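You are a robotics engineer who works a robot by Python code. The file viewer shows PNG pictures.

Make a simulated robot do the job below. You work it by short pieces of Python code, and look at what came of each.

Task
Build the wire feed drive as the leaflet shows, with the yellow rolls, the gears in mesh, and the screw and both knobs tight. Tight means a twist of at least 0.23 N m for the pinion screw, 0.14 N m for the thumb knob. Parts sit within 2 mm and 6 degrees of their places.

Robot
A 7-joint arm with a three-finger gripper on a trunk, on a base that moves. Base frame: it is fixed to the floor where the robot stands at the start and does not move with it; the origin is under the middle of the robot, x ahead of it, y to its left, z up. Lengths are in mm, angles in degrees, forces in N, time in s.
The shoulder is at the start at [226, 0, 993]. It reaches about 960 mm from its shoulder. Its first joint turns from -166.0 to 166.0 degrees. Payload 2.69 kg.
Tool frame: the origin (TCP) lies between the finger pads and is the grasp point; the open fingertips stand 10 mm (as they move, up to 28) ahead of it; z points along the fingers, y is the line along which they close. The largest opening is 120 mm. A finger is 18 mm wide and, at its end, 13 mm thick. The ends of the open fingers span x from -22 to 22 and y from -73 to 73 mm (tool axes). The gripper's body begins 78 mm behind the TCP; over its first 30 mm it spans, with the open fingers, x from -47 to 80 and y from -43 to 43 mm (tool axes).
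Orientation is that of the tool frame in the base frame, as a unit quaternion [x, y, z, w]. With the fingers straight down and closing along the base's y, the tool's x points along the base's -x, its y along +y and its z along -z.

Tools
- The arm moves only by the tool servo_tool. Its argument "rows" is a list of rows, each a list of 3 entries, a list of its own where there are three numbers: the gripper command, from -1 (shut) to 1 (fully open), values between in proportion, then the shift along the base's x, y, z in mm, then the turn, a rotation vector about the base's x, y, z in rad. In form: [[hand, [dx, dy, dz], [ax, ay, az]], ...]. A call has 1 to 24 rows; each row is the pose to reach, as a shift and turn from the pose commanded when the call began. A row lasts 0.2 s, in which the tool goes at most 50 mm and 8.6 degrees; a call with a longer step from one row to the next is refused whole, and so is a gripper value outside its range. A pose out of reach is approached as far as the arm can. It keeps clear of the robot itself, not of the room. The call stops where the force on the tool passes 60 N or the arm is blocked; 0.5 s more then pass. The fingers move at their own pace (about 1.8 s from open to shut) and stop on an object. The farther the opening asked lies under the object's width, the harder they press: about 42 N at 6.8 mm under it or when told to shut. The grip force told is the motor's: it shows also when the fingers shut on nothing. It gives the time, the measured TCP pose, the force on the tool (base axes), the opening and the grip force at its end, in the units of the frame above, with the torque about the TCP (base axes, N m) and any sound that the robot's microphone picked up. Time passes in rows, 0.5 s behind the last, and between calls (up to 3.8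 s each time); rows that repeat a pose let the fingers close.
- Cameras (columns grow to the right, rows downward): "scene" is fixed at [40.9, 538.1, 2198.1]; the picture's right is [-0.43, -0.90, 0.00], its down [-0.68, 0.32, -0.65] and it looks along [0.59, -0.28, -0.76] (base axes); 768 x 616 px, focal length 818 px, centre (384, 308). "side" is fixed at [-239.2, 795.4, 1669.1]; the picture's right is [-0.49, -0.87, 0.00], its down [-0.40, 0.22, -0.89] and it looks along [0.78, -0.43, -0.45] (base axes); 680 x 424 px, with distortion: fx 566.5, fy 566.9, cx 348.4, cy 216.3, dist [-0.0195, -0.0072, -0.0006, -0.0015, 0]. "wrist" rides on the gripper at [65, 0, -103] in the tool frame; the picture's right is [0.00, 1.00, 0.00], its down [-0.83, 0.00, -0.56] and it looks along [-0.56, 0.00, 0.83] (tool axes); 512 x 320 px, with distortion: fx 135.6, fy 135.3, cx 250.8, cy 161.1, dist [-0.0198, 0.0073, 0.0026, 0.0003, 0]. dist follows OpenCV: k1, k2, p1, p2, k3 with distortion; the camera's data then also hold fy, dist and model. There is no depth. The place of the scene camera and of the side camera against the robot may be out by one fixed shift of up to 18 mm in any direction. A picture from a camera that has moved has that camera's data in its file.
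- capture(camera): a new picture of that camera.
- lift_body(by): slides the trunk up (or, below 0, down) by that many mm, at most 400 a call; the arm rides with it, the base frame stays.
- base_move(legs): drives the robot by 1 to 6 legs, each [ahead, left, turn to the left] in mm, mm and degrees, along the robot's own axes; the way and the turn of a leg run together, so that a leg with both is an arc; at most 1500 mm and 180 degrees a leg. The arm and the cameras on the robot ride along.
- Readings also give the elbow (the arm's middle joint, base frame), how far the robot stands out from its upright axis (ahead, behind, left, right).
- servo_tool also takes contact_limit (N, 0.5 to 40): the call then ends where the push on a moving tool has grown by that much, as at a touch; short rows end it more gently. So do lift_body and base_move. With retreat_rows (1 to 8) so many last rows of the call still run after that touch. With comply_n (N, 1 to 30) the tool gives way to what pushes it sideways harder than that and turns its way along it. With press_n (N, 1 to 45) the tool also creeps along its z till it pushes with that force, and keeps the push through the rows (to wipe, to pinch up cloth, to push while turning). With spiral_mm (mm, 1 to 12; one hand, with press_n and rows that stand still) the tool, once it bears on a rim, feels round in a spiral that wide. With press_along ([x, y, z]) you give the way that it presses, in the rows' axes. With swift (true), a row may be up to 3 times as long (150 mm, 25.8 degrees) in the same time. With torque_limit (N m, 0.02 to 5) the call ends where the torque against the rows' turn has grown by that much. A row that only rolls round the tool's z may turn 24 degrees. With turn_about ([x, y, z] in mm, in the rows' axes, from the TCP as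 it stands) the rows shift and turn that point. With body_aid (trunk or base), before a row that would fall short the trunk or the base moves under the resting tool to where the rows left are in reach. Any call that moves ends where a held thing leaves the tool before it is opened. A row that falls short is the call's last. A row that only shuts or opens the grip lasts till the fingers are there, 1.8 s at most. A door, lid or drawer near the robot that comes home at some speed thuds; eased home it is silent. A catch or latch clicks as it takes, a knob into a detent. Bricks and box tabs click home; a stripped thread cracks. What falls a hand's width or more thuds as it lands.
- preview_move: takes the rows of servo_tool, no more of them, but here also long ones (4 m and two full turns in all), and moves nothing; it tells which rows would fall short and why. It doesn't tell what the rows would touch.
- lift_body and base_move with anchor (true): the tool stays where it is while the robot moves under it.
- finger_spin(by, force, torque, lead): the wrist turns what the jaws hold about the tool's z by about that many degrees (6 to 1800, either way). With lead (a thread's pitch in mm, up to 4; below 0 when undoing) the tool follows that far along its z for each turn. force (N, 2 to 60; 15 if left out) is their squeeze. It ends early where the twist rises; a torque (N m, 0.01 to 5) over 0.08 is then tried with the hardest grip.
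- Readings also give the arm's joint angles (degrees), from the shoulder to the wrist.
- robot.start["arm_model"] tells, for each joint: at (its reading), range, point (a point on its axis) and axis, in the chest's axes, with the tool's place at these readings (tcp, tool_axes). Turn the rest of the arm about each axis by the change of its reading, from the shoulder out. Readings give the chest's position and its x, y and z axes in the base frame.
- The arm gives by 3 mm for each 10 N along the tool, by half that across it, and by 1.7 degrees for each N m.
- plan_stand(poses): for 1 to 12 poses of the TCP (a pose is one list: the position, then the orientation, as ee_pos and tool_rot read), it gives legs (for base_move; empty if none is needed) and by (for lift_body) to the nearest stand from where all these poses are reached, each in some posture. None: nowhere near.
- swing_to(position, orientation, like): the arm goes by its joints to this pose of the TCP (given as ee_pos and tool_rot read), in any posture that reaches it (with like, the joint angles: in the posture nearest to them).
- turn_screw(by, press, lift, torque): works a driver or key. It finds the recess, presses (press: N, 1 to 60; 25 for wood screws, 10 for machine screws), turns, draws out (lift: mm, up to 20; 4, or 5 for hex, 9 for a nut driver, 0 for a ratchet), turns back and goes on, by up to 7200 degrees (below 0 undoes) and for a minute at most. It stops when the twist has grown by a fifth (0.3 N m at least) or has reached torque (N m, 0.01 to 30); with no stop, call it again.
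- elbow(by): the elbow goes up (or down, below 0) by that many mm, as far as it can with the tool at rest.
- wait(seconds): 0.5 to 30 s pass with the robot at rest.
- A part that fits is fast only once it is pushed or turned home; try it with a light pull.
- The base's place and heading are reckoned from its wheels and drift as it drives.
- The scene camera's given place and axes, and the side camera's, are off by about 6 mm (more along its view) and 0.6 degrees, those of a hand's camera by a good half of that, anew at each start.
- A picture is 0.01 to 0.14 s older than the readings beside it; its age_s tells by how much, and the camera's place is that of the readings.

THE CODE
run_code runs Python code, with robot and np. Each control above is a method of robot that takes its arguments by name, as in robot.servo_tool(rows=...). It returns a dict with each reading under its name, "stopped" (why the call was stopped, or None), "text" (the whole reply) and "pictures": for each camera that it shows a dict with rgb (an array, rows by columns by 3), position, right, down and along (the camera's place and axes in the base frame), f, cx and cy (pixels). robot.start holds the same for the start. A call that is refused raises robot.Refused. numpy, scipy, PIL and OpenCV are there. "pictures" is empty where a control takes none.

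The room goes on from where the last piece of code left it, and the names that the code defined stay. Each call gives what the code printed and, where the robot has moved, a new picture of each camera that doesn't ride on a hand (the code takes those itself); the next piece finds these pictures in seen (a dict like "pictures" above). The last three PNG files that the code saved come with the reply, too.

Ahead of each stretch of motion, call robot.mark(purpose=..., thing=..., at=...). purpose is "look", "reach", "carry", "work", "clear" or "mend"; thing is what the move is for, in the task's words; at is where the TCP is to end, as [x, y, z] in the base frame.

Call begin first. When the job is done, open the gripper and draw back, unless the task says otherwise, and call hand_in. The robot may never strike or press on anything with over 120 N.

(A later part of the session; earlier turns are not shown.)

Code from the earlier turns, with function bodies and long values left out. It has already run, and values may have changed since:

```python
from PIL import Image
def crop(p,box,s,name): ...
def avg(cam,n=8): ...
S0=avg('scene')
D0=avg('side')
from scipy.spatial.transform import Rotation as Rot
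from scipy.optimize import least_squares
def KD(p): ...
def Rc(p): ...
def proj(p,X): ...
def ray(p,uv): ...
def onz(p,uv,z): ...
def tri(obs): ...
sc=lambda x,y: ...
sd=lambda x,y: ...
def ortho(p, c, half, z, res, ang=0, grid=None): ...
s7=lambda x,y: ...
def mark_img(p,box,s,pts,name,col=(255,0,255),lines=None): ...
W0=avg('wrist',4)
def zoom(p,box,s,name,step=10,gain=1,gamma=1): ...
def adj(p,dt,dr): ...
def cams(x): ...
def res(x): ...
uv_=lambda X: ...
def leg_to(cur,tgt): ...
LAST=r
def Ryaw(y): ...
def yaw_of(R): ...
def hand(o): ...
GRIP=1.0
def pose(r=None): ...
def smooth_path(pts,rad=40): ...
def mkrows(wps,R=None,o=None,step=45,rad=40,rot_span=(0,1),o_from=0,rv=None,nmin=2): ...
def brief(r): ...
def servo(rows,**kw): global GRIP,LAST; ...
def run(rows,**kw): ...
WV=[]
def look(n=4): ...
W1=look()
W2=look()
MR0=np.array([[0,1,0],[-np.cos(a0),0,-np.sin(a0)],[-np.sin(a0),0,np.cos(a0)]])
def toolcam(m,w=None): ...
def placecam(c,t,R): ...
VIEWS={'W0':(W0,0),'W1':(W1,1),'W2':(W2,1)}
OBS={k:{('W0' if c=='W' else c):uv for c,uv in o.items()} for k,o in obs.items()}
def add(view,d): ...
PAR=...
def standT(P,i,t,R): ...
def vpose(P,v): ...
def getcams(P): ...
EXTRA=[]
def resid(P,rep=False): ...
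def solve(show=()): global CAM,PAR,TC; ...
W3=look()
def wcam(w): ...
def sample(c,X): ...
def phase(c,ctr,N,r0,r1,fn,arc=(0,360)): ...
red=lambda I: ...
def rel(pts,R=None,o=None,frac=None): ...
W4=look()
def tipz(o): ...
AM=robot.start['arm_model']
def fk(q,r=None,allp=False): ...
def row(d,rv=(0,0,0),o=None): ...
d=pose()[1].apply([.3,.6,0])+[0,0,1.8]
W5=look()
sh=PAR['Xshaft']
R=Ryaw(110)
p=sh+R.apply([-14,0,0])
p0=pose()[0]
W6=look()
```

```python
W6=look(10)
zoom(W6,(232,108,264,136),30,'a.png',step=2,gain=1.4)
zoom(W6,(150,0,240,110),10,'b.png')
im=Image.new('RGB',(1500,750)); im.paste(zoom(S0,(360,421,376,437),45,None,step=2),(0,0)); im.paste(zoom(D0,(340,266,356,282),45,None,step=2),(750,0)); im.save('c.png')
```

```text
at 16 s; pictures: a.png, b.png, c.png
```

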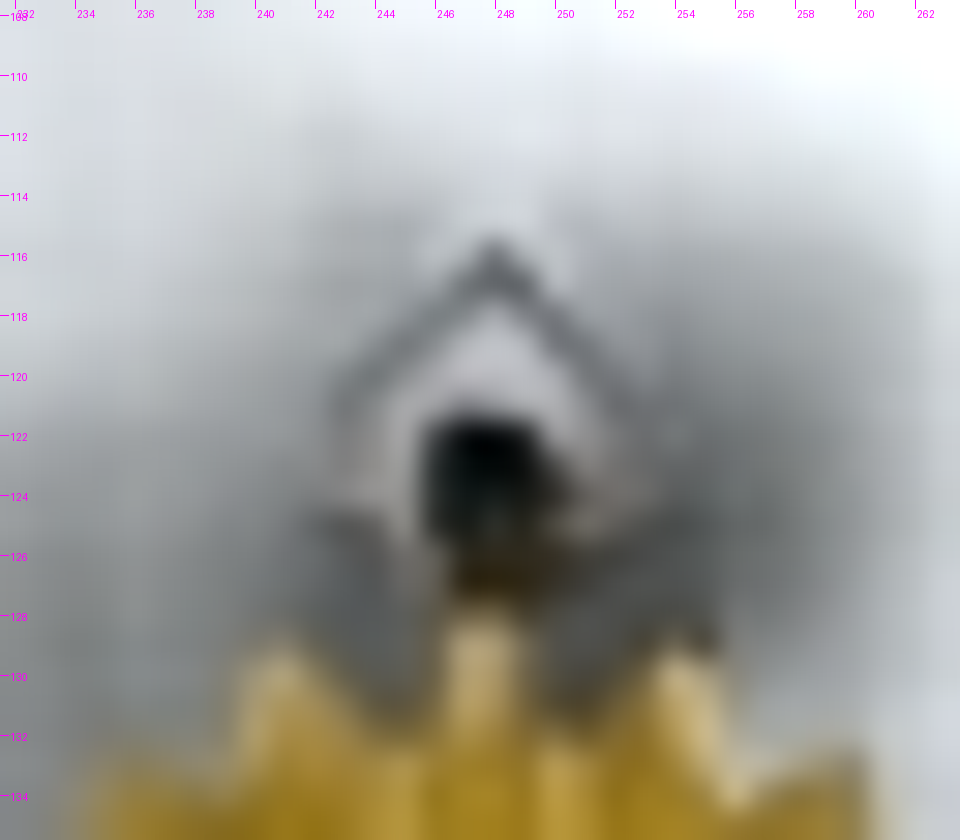

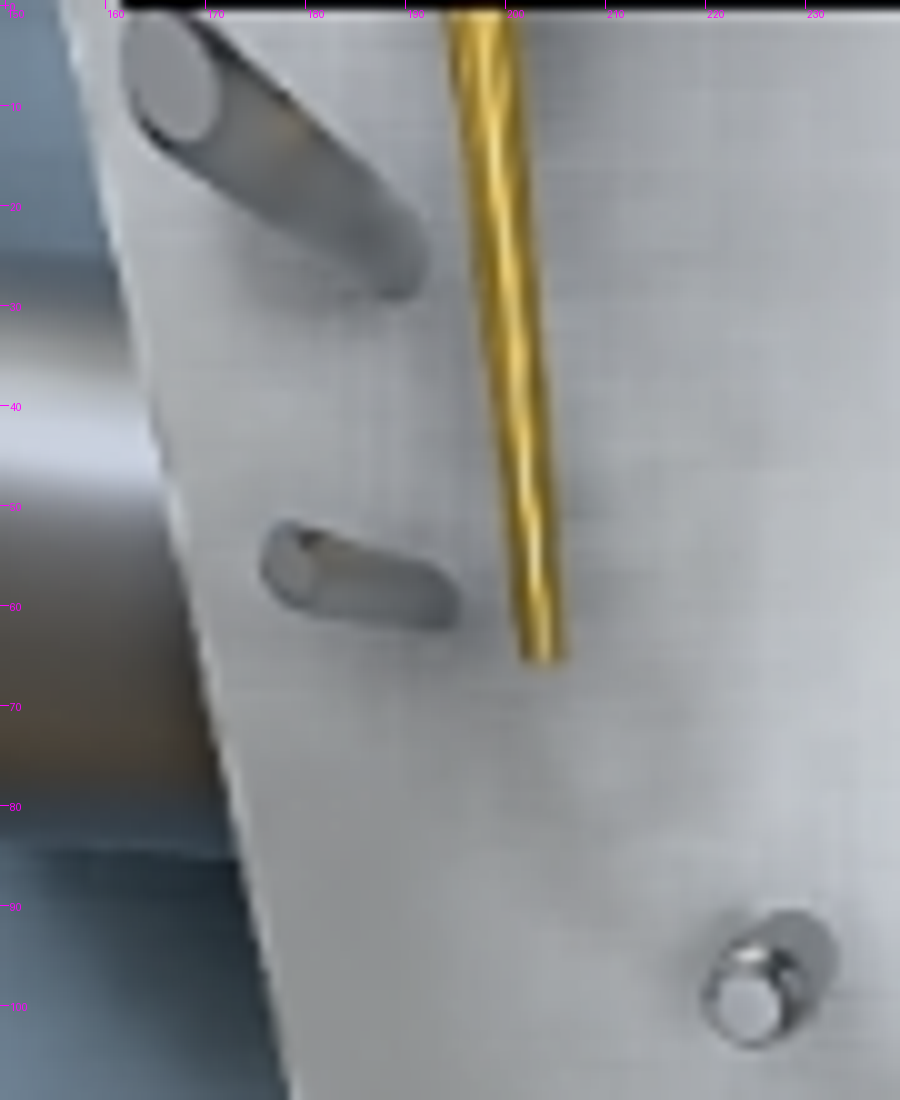

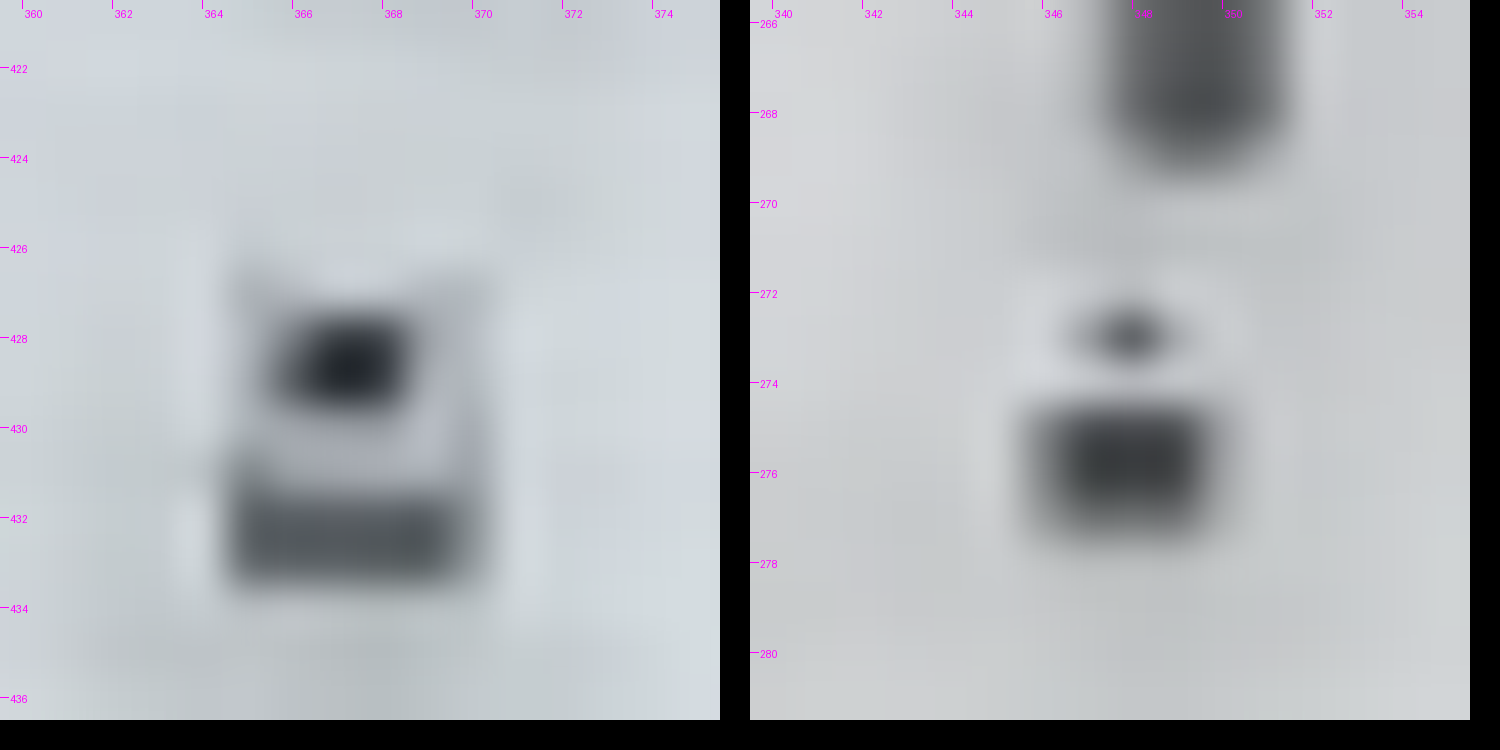

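```python
print('W4->W5 cam',W4['R'].inv().apply(W5['position']-W4['position']),'tcp',W4['R'].inv().apply(W5['tcp']-W4['tcp']),(Rc(W5)-Rc(W4)).round(4).tolist())
ALLW=[W0,W1,W2,W3,W4,W5,W6]
for w in ALLW: print(w['R'].inv().apply(w['position']-w['tcp']),np.degrees(Rot.from_matrix(w['R'].inv().apply(Rc(w)).T@MR0).as_rotvec()))
VIEWS['W6']=(W6,1)
add('S',{'shaft':(367.2,428.6)}); add('D',{'shaft':(347.95,273)})
add('W6',{'shaft':(247.7,123.6),'postR':(224.4,99.7),'pinR1':(166.6,7),'pinR2':(178.5,56),'wireR':(203.8,65.8)})
solve(('pinion','shaft','postL','postR','plateFR','plateBL','plateFL','plateBR','pinR1','pinR2','wireR'))
t,R=vpose(PAR,'W6'); print('shaft in tool',R.inv().apply(PAR['Xshaft']-t),onz(TC,(247.7,123.6),R.inv().apply(PAR['Xshaft']-t)[2]))
tc=toolcam(PAR['m'],W6); pc=onz(tc,(247.5,148.4),19.2); print(pc,onz(tc,(247.5,146.1),24.2),phase(toolcam(PAR['m'],W5),pc,16,15,17,red),phase(tc,pc,16,15,17,lambda I:-I[...,2],(112.5,247.5)))
```

```text
W4->W5 cam [0.93 1.42 0.8 ] tcp [-0.65  2.62 -1.99] [[-0.0002, 0.0004, -0.0006], [0.0001, -0.0002, 0.0003], [0.0005, 0.0007, 0.0002]]
[  65.4    0.7 -103.3] [-0.05  0.03 -0.21]
[  64.      1.54 -104.34] [ 0.07  0.1  -0.11]
[  64.84   -0.51 -103.73] [-0.01 -0.17 -0.3 ]
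[  63.76   -0.89 -102.66] [-0.04 -0.08 -0.23]
[  62.68    1.42 -104.79] [-0.06  0.06 -0.25]
[  64.26    0.23 -102.  ] [-0.03  0.03 -0.22]
[  63.83   -0.77 -103.35] [-0.21  0.   -0.25]
S rms 0.21 [('leafBL', [-0.9, 0.1])]
D rms 0.21 []
W0 rms 0.25 []
W1 rms 0.36 [('leafBL', [-0.7, -0.9])]
W2 rms 0.30 [('postR', [0.3, 1.2])]
W3 rms 0.10 []
W6 rms 0.09 []
pads rms 0.57
m [-1.15  3.23  3.51 -0.1   0.23 -0.19] +- [0.39 0.3  0.67 0.11 0.12 0.1 ]
zt [860.38] +- [0.47]
fing [  8.55  12.97  47.9  507.24   1.18] +- [0.12 0.15 0.4  0.   0.27]
eW0 [-0.01  0.    0.3  -0.11 -0.17  0.  ] +- [0.5  0.5  0.51 0.1  0.13 0.13]
st0 [-2.45  0.04 -0.07] +- [1.47 1.84 0.19]
eW1 [ 0.12  0.33 -0.48  0.05 -0.   -0.03] +- [0.49 0.53 0.55 0.13 0.13 0.12]
eW2 [-0.51 -0.45  0.59 -0.    0.03  0.06] +- [0.42 0.41 0.51 0.11 0.11 0.1 ]
tz120 [9.83] +- [0.54]
tz55.6 [26.85] +- [0.69]
XplateFL [689.56 338.33 930.29] +- [1.6  0.99 2.2 ]
XplateFR [754.67 108.26 930.64] +- [0.59 0.65 0.93]
XplateBL [801.31 373.05 930.83] +- [0.95 0.85 1.18]
Xshaft [754.66 233.81 943.08] +- [0.54 0.65 0.95]
XpostL [769.62 266.54 965.1 ] +- [0.66 0.74 1.04]
XpostR [784.8  212.8  965.95] +- [0.47 0.6  0.93]
XpinR2 [828.45 193.46 964.43] +- [0.52 0.56 0.92]
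XpinR1 [836.09 168.3  969.18] +- [0.54 0.56 0.89]
Xpinion [860.32 487.59 868.  ] +- [0.64 0.86 1.28]
XplateBR [867.05 141.81 934.65] +- [1.34 0.7  2.79]
XwireR [811.96 193.99 950.21] +- [0.56 0.57 1.22]
eW3 [ 0.15  0.35 -0.3  -0.01 -0.02 -0.15] +- [0.46 0.49 0.45 0.12 0.12 0.12]
eW6 [ 0.22 -0.25 -0.08 -0.01 -0.   -0.  ] +- [0.4  0.39 0.46 0.13 0.13 0.12]
shaft in tool [12.32 -0.06 59.81] [12.26 -0.03 59.81]
[ 0.33  0.38 19.2 ] [ 0.33  0.29 24.2 ] (np.float64(0.009052109444924256), np.float64(12.867293263306518)) (np.float64(-0.1694856268147089), np.float64(32.943827718154274))
at 16 s; pictures: none, as the robot has not moved
```

```python
MRT=Rot.from_rotvec(np.radians([-.05,0,-.225])).as_matrix()@MR0.T   # columns: camera axes in tool
def camR(w): return Rot.from_matrix(Rc(w).T@MRT.T)
for w in ALLW: w['Ree']=w['R']; w['R']=camR(w); print(np.degrees((w['R']*w['Ree'].inv()).as_rotvec()),np.degrees(w['R'].as_matrix()[:2,2]),yaw_of(w['R']))
def fuse(w):
    w['ee']=w['tcp'].copy(); w['tcp']=(w['ee']+w['position']-w['R'].apply([64.5,0.2,-103.3]))/2
for w in ALLW: fuse(w)
def look(n=5):
    w=avg('wrist',n); w['tcp'],w['Ree']=pose(); w['R']=camR(w); fuse(w); w['opening']=LAST['opening']; w['q']=np.array(LAST['joint angles']); WV.append(w)
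    print('look: tcp',w['tcp'],'yaw %.2f'%yaw_of(w['R']),'tilt',np.degrees(w['R'].as_matrix()[:2,2])); return w
def aim(w,held,target,Rn,up=0):
    # held, target: points in the tool frame of view w. gives base shift and rotvec
    return w['R'].apply(target)+[0,0,up]-Rn.apply(held),(Rn*w['R'].inv()).as_rotvec()
HP=np.array([.33,.35,29.2])
d,rv=aim(W6,HP,[12.3,-.05,59.8],Ryaw(108.6),3); print(d,np.degrees(rv))
r=servo([row(d*[.6,.6,.4],rv*.6),row(d*[1,1,.8],rv),row(d,rv)])
W7=look()
def circ(X,r,n=24): a=np.linspace(0,2*np.pi,n); return np.asarray(X)+np.stack([r*np.cos(a),r*np.sin(a),0*a],-1)
c=wcam(W7)
mark_img(W7,(150,10,300,170),8,proj(c,[PAR['X'+k] for k in('shaft','postR','pinR2','wireR')]),'a.png'); zoom(W7,(150,10,300,170),8,'b.png')
```

```text
[ 0.    0.03 -0.02] [-0.03  0.  ] -0.017768868401700423
[-0.14  0.06 -0.12] [ 0.04 -0.01] 15.98235038341513
[ 0.17 -0.04  0.07] [ 0.12 -0.07] 89.7496573993757
[0.08 0.02 0.01] [0.23 0.04] 110.11922640809014
[-0.06 -0.02  0.02] [-0.22  0.22] 118.84145426421658
[-0.02 -0.04 -0.  ] [-0.2   0.26] 118.8166268873177
[-0.06  0.15  0.03] [ 0.3  -0.23] 110.07271209222328
[  4.8  -11.35 -27.53] [ 0.23  0.29 -1.47]
t 17.3 pos [756.4, 235.3, 975.0] yaw 108.6 tilt [-0.41  0.01] F [0.1, -0.4, -0.3] M [0.0, 0.01, 0.0] open 34.2 gf 23.5 
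   q [10.6, 108.7, -71.5, 120.6, 116.0, -95.0, 21.7] elbow [966.8, -59.3, 1163.6] stopped: None
   >> joints allow a turn about the tool's z of: [150.0, -200.0]
look: tcp [756.35 235.63 974.92] yaw 108.66 tilt [-0.47  0.16]
at 17 s; pictures: scene, side, a.png, b.png
```

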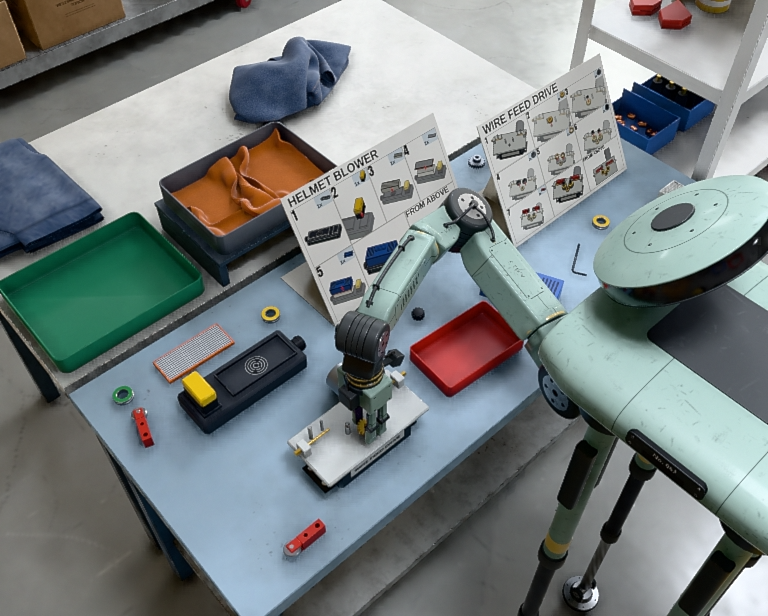

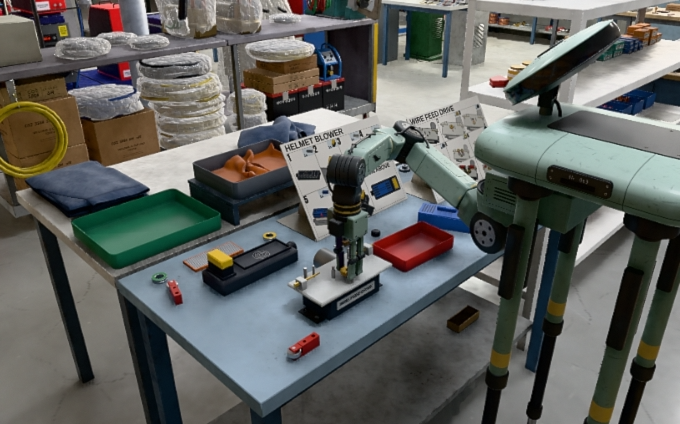

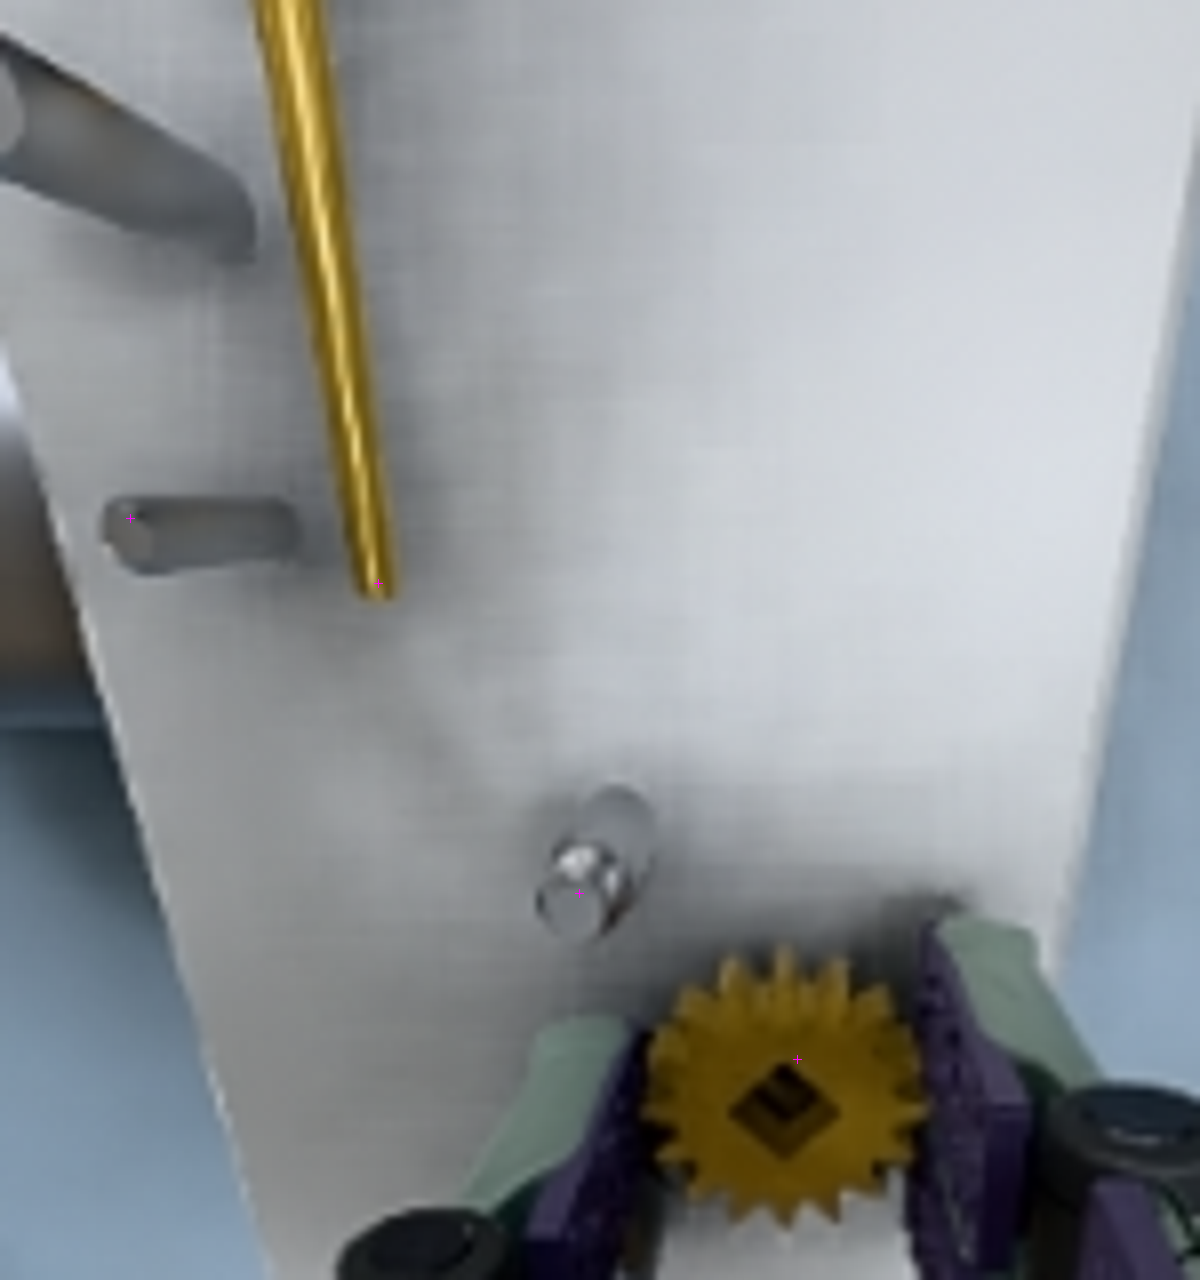

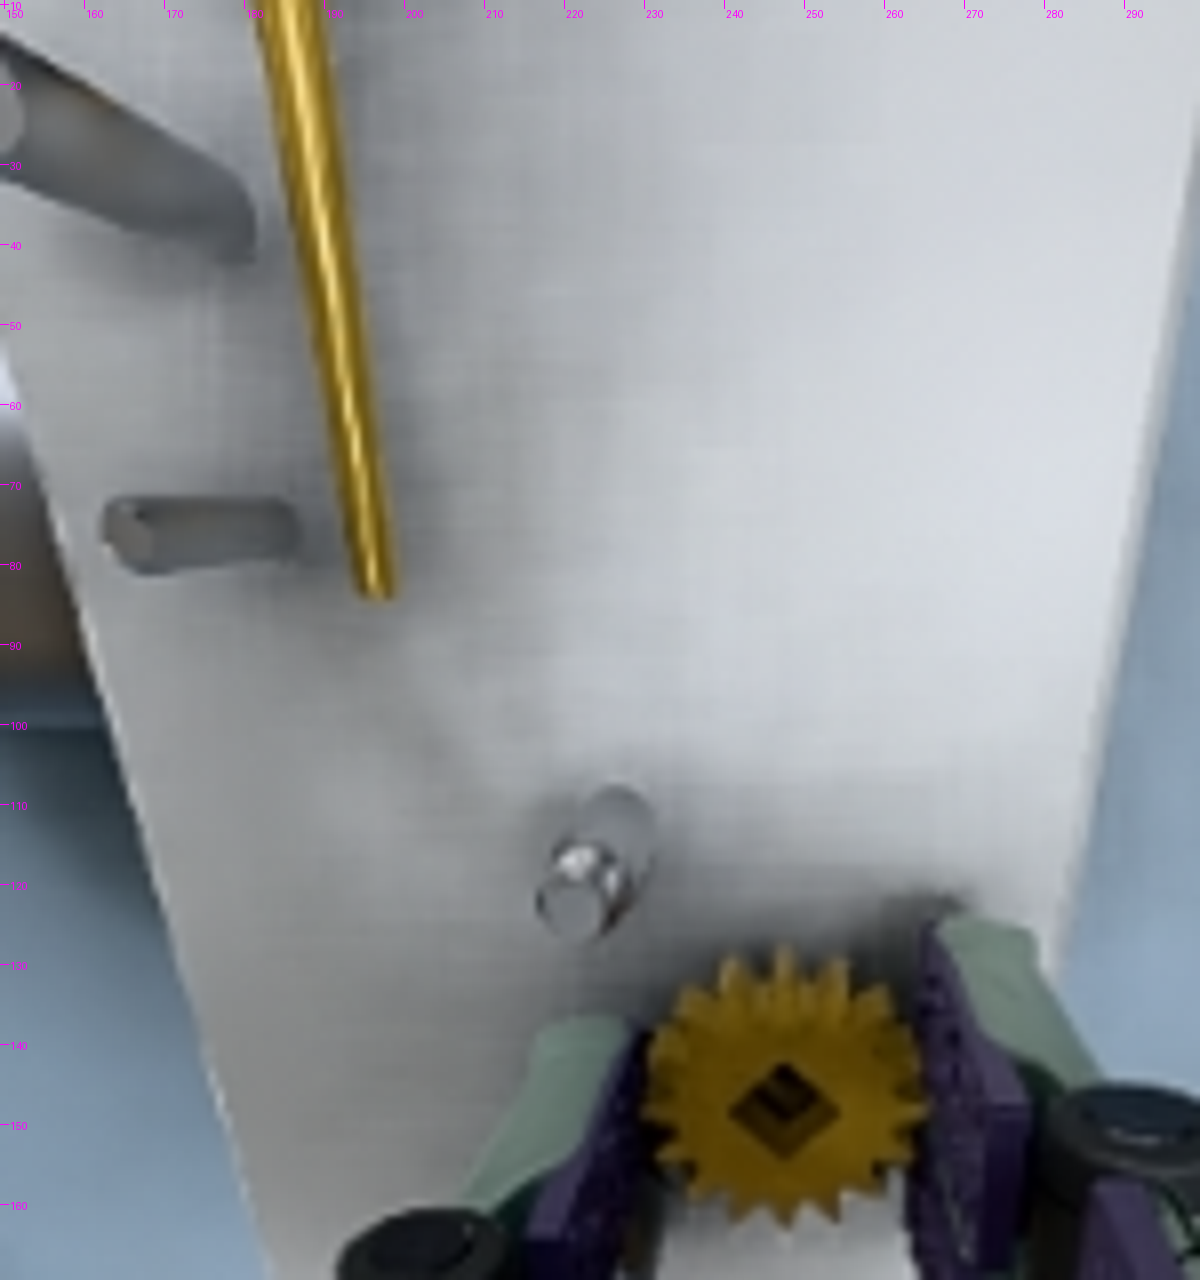

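```python
def loc(w,d,pts=None,sz=1.0):
    pts=pts or {k:PAR['X'+k] for k in d}; X=np.array([pts[k] for k in d]); uv=np.array(list(d.values()),float)
    f=lambda e:np.r_[(proj(placecam(TC,w['tcp']+e[:3],Rot.from_rotvec(np.radians(e[3:]))*w['R']),X)-uv).ravel()/.25,e[:3]/[3,3,sz],e[3:]/.08]
    s=least_squares(f,np.zeros(6)); e=s.x; print('loc',e,'res',(s.fun[:-6]*.25).round(2))
    w['t2'],w['R2']=w['tcp']+e[:3],Rot.from_rotvec(np.radians(e[3:]))*w['R']
    return lambda X:w['R2'].inv().apply(np.asarray(X)-w['t2'])
T=loc(W7,{'postR':(221.3,122.6),'pinR2':(165.6,76.3),'wireR':(196.4,84.3)}); print(T(PAR['Xshaft']))
```

```text
loc [-0.22 -1.36  0.05 -0.01 -0.    0.  ] res [ 0.01  0.02 -0.02  0.12  0.01 -0.16]
[ 0.13  1.32 31.9 ]
at 17 s; pictures: none, as the robot has not moved
```

```python
robot.mark(purpose='carry',thing='pinion',at=[755,234,962])
d=W7['R'].apply([-.2,1.0,0]); d[2]=0
rows=[row(d+[0,0,-z]) for z in (0.5,1.5,2.5,3.5,4.5,6,7.5,9,10.5,11.5,12.5,13.5,14.5,15.5,16.5)]
r=servo(rows,contact_limit=4)
W8=look(); zoom(W8,(150,10,300,170),8,'b.png')
```

```text
t 18.9 pos [754.4, 234.8, 974.7] yaw 108.6 tilt [-0.41  0.01] F [-1.0, -0.5, 0.8] M [-0.05, -0.02, -0.04] open 34.2 gf 23.4 
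   q [10.6, 109.3, -71.9, 120.9, 116.1, -94.3, 21.8] elbow [966.4, -58.1, 1162.6] stopped: stopped in row 6: the force on the tool changed by as much as was asked; the commanded pose now lies on the row's line, as far along as the tool got
   >> joints allow a turn about the tool's z of: [150.0, -200.0]
   >> stopped in row 6: the force on the tool changed by as much as was asked; the commanded pose now lies on the row's line, as far along as the tool got
look: tcp [754.44 234.79 973.5 ] yaw 108.77 tilt [-0.42  0.13]
at 19 s; pictures: scene, side, b.png
```

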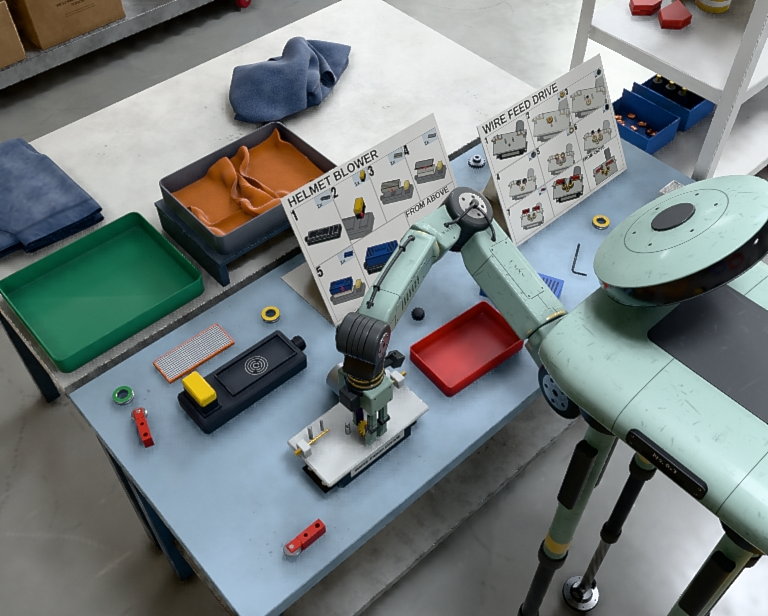

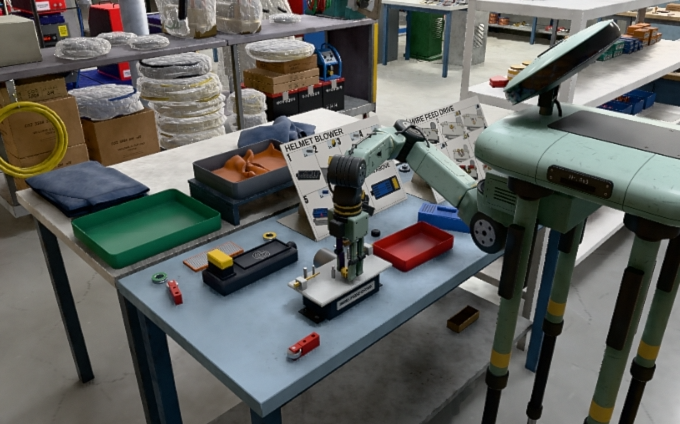

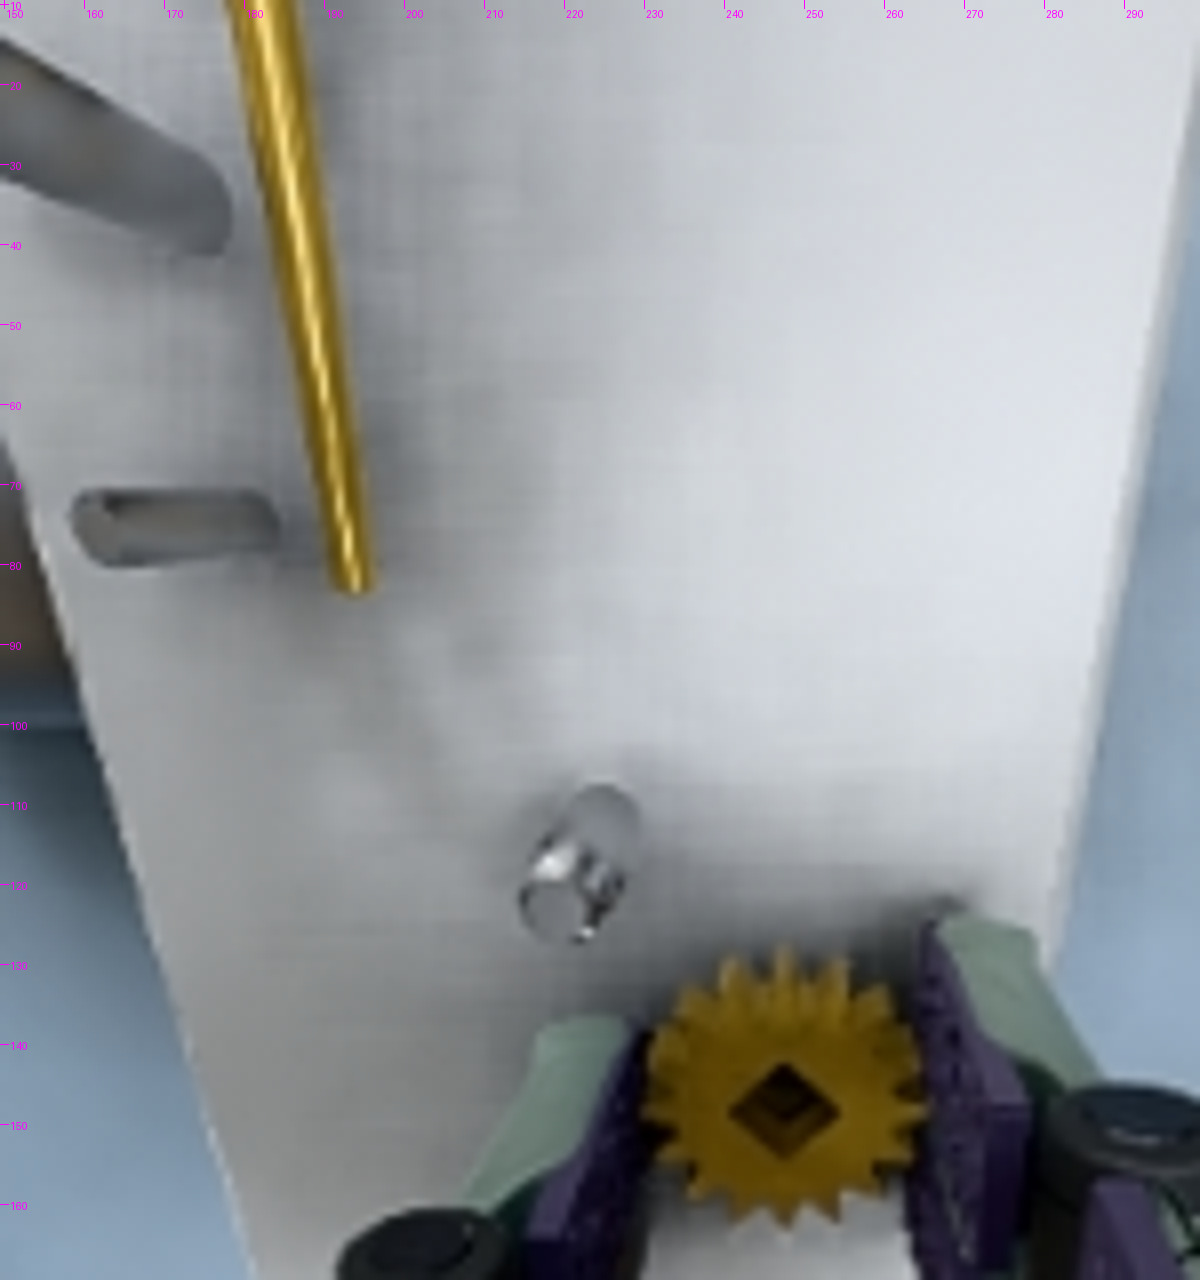

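```python
T=loc(W8,{'postR':(219.1,122.7),'pinR2':(161.8,75.5),'wireR':(193.6,83.6)}); print(T(PAR['Xshaft']))
zoom(W8,(225,125,270,170),20,'a.png',gain=3,step=5)
```

```text
loc [ 0.08 -0.55 -0.4   0.    0.01 -0.01] res [-0.12  0.02  0.01  0.02  0.1  -0.05]
[ 0.59 -0.19 30.02]
at 19 s; pictures: a.png
```

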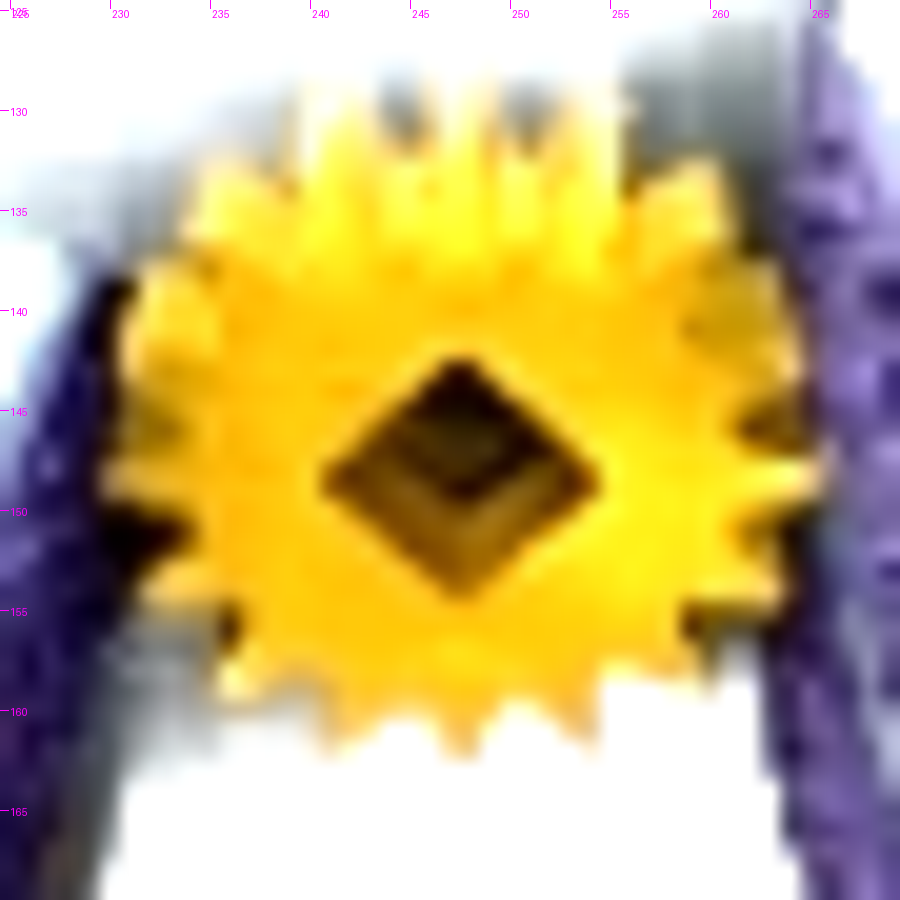

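```python
robot.mark(purpose='work',thing='pinion',at=[755,234,962])
d=W8['R'].apply([.55,-.55,0]); d[2]=0
r=servo([row(d*f) for f in (.5,.8,1,1,1,1)],press_n=4)
W9=look(); zoom(W9,(150,10,300,170),8,'b.png')
```

```text
t 20.4 pos [754.5, 234.7, 974.7] yaw 108.6 tilt [-0.44  0.17] F [0.0, 0.3, 2.2] M [0.04, -0.03, 0.0] open 34.2 gf 23.8 
   q [10.6, 109.2, -71.9, 120.9, 116.0, -94.3, 21.8] elbow [966.4, -58.1, 1162.6] stopped: None
   >> mean force: [-0.95, 0.34, 3.35]
   >> joints allow a turn about the tool's z of: [150.0, -200.0]
look: tcp [754.55 234.68 973.47] yaw 108.77 tilt [-0.4   0.18]
at 20 s; pictures: scene, side, b.png
```

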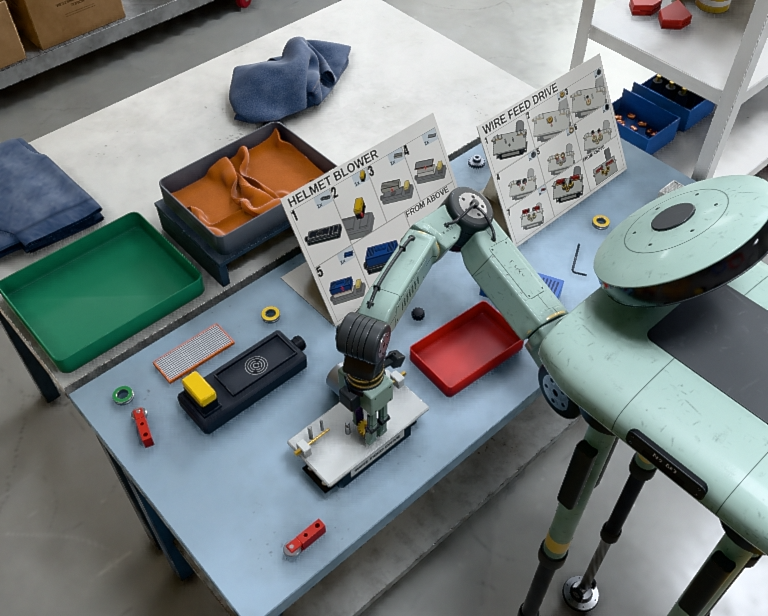

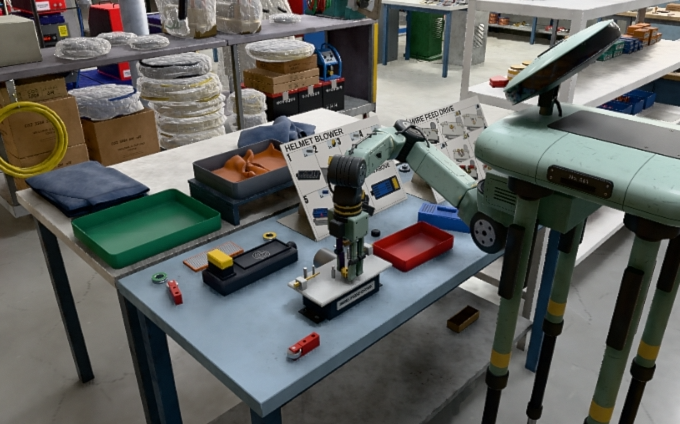

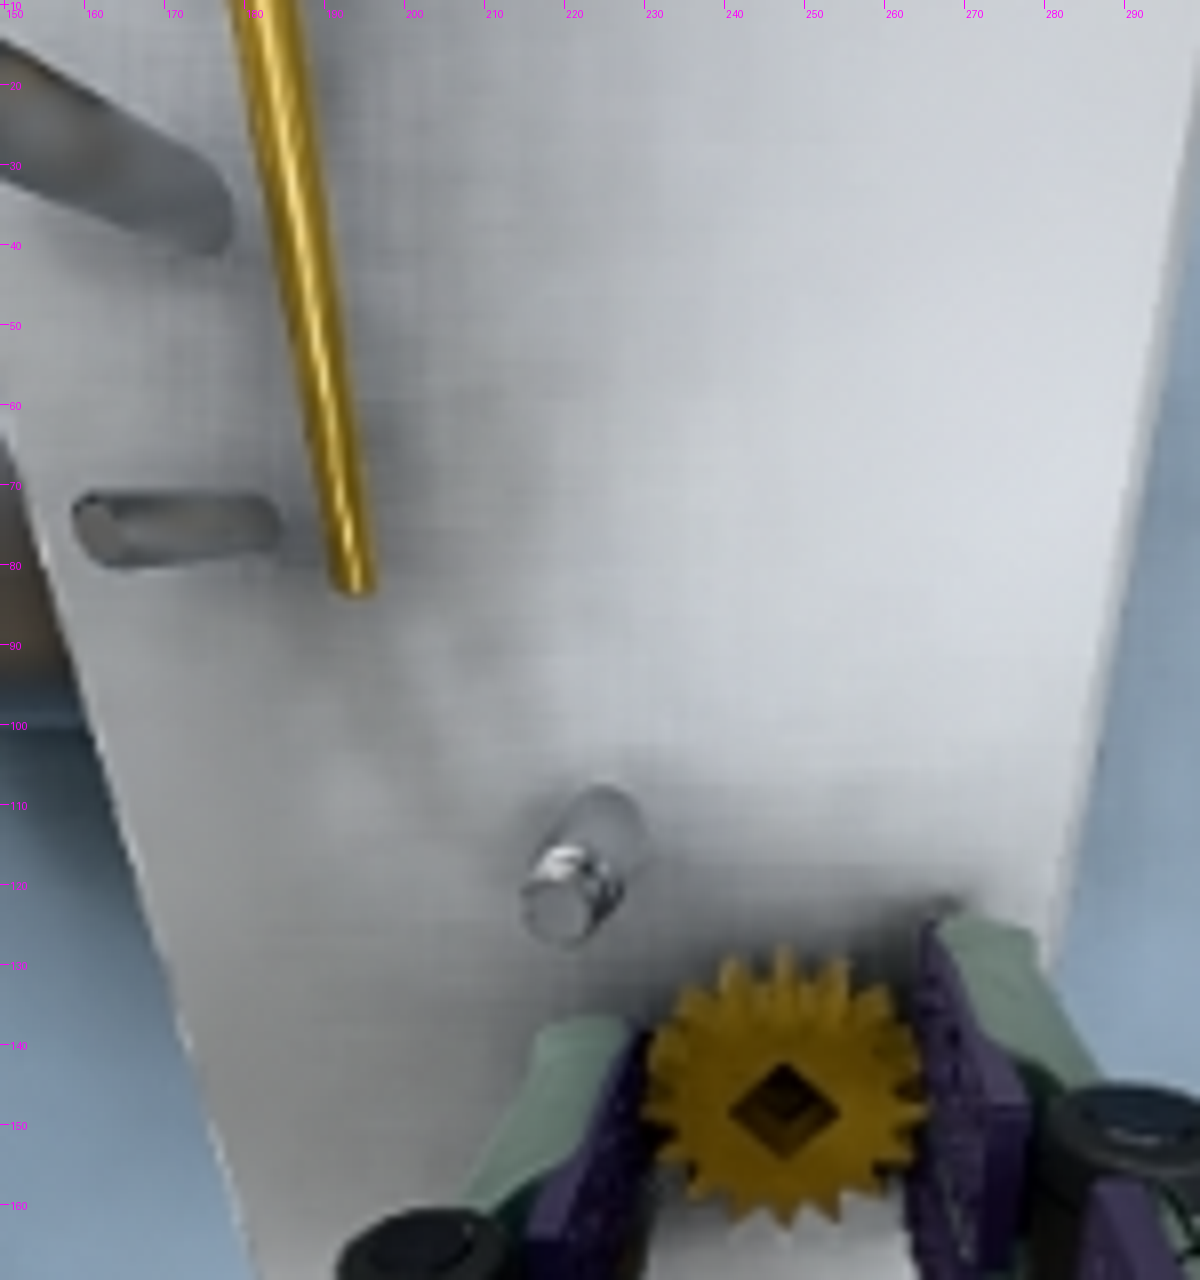

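```python
r=servo([row([0,0,0])]*2,press_n=8,spiral_mm=2.5)
W9=look(); zoom(W9,(150,10,300,170),8,'b.png')
```

```text
t 24.4 pos [755.9, 232.9, 964.6] yaw 108.2 tilt [-0.3   0.36] F [0.2, 0.6, 0.8] M [0.02, -0.02, -0.01] open 34.2 gf 23.8 
   q [10.9, 108.3, -72.6, 122.1, 114.7, -93.7, 22.7] elbow [964.7, -59.1, 1160.5] stopped: stopped in row 2: it sank and bears again, or is held from two sides; the commanded pose is now the measured one
   >> mean force: [-0.41, 0.41, 5.5]
   >> joints allow a turn about the tool's z of: [150.0, -200.0]
   >> the tool went since the first touch: [0.5, -1.1, -9.4]
   >> stopped in row 2: it sank and bears again, or is held from two sides; the commanded pose is now the measured one
look: tcp [755.94 233.83 963.7 ] yaw 108.31 tilt [-0.36  0.53]
at 24 s; pictures: scene, side, b.png
```

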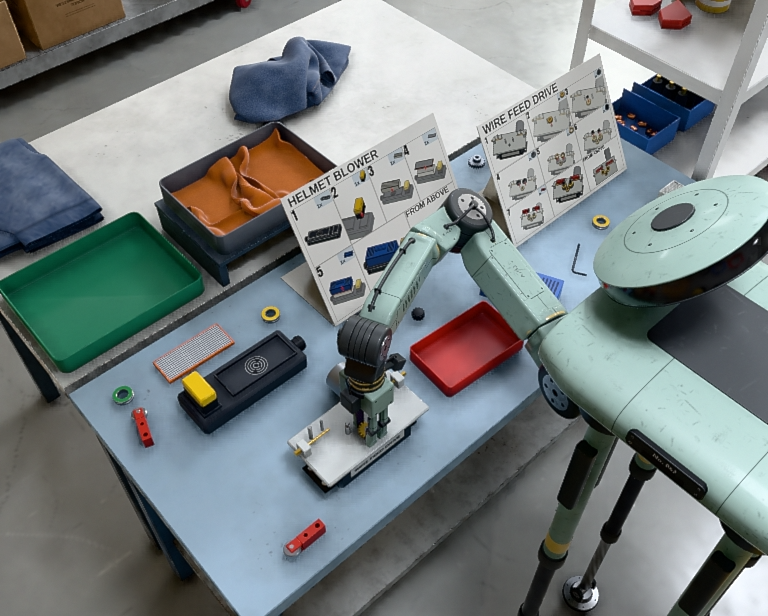

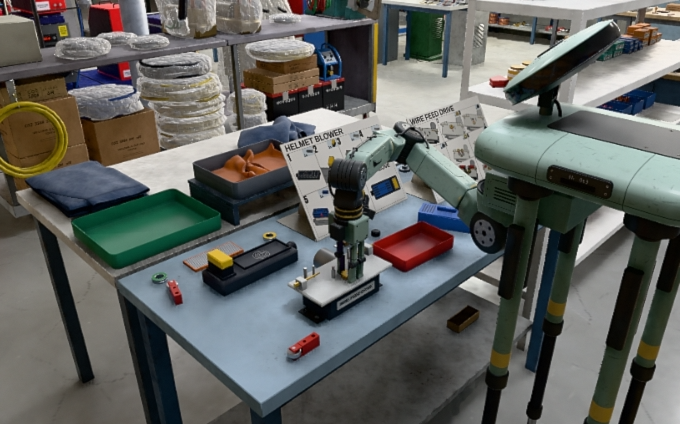

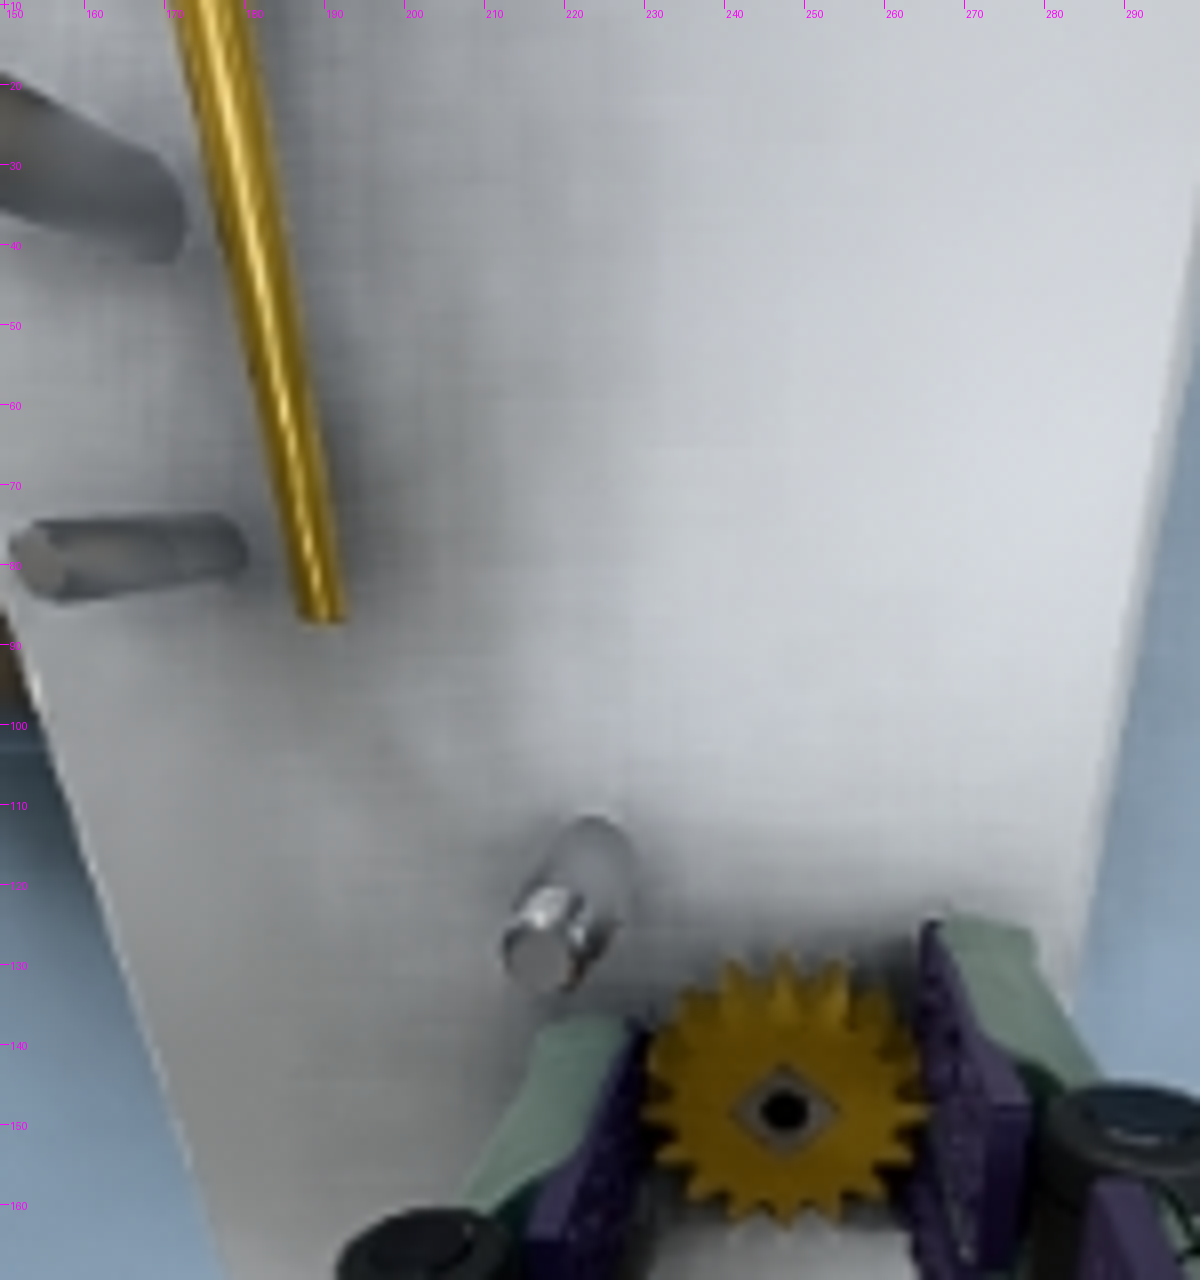

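```python
VIEWS['W9']=(W9,1)
add('W9',{'shaft':(247.6,148.4),'postR':(216.7,129.3),'pinR2':(154.1,80),'wireR':(189.8,87.2)})
def ex9(P):
    t,R=vpose(P,'W9'); return [(R.inv().apply(P['Xshaft']-t)[2]-19.6)/.3]
EXTRA.append(ex9); OBS['postR']['W2']=np.array([258.7,139.2])
solve(('shaft','postL','postR','pinR1','pinR2','pinL1','pinL2','wireR','screw','wood2','wood3','wood4'))
tc=toolcam(PAR['m'],W9); pc=onz(tc,(247.6,148.5),19.2); ph=phase(tc,pc,16,15,17,lambda I:-I[...,2],(112.5,247.5)); print(pc,ph)
robot.mark(purpose='clear',thing='pinion',at=[756,233,1015])
servo([row([0,0,0],o=42)])
robot.mark(purpose='reach',thing='pinion screw',at=[1014,101,903])
p0=pose()[0]; sp=PAR['Xscrew']; R=Ryaw(106); p=sp-R.apply([6.5,0,0])
rows=mkrows([[p0[0],p0[1],1030],[p[0],p[1],1020],[p[0],p[1],920]],R,o=26,o_from=.15,rad=45,rot_span=(.15,1))
run(rows)
W10=look(8); zoom(W10,(0,0,512,320),3,'a.png',step=50); zoom(W10,(215,100,285,170),16,'b.png',gamma=.6)
```

```text
S rms 0.21 [('leafBL', [-0.9, 0.1])]
D rms 0.21 []
W0 rms 0.25 []
W1 rms 0.37 [('leafBL', [-0.7, -0.9])]
W2 rms 0.25 []
W3 rms 0.09 []
W6 rms 0.12 []
W9 rms 0.15 []
pads rms 0.57
m [-1.01  3.26  3.04 -0.12  0.23 -0.16] +- [0.38 0.3  0.54 0.1  0.12 0.1 ]
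zt [860.51] +- [0.45]
fing [  8.57  13.    48.05 540.62   1.28] +- [0.12 0.15 0.38 0.   0.26]
eW0 [-0.01 -0.    0.34 -0.09 -0.19  0.  ] +- [0.5  0.5  0.51 0.1  0.14 0.13]
st0 [-2.32 -0.26 -0.03] +- [1.46 1.78 0.19]
eW1 [ 0.2   0.37 -0.55  0.06 -0.01 -0.01] +- [0.5  0.53 0.57 0.13 0.13 0.12]
eW2 [-0.54 -0.32  0.42 -0.03  0.06  0.03] +- [0.4  0.37 0.46 0.11 0.11 0.1 ]
tz120 [9.62] +- [0.54]
tz55.6 [26.71] +- [0.7]
Xshaft [754.96 233.96 943.79] +- [0.43 0.53 0.48]
XpostL [769.89 266.96 965.58] +- [0.64 0.7  0.9 ]
XpostR [785.16 213.3  966.57] +- [0.39 0.51 0.68]
XpinL1 [789.61 331.31 969.03] +- [0.74 0.76 0.95]
XpinL2 [796.18 306.51 965.09] +- [0.71 0.75 0.98]
XpinR2 [828.74 193.93 964.96] +- [0.46 0.49 0.7 ]
XpinR1 [836.39 168.66 969.63] +- [0.5  0.51 0.68]
Xscrew [1013.3   101.69  881.25] +- [1.92 0.91 2.18]
XwireR [812.21 194.34 950.54] +- [0.49 0.5  1.04]
Xwood2 [1021.38  117.71  875.99] +- [3.36 1.03 4.15]
Xwood3 [1029.3    92.66  875.77] +- [4.35 1.43 5.18]
Xwood4 [1003.74   85.35  875.71] +- [5.12 1.8  6.67]
eW3 [ 0.21  0.37 -0.16 -0.   -0.02 -0.15] +- [0.47 0.48 0.43 0.12 0.12 0.12]
eW6 [ 0.38 -0.12 -0.01 -0.01 -0.02  0.01] +- [0.36 0.33 0.44 0.13 0.13 0.12]
eW9 [-0.26 -0.29 -0.21  0.01  0.01 -0.05] +- [0.35 0.34 0.42 0.13 0.13 0.13]
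[ 0.11  0.49 19.2 ] (np.float64(9.593539960011865), np.float64(1.3683885209263702))
t 25.0 pos [755.9, 232.9, 964.6] yaw 108.2 tilt [-0.3   0.36] F [-0.1, 0.6, -0.5] M [-0.01, 0.01, 0.0] open 41.6 gf 0.1 
   q [10.9, 108.3, -72.6, 122.1, 114.7, -93.7, 22.7] elbow [964.7, -59.1, 1160.5] stopped: None
   >> mean force: [-0.12, 0.39, -0.17]
   >> joints allow a turn about the tool's z of: [150.0, -200.0]
t 27.6 pos [1010.0, 108.0, 917.4] yaw 106.2 tilt [-0.23 -0.11] F [-0.3, 0.7, -0.2] M [0.0, 0.06, 0.02] open 25.6 gf 0.1 
   q [41.8, 99.3, -78.3, 112.4, 103.4, -97.3, -17.8] elbow [965.4, -244.5, 1098.8] stopped: None
   >> joints allow a turn about the tool's z of: [200.0, -150.0]
look: tcp [1010.35  108.53  917.92] yaw 106.26 tilt [-0.24 -0.12]
at 28 s; pictures: scene, side, a.png, b.png
```

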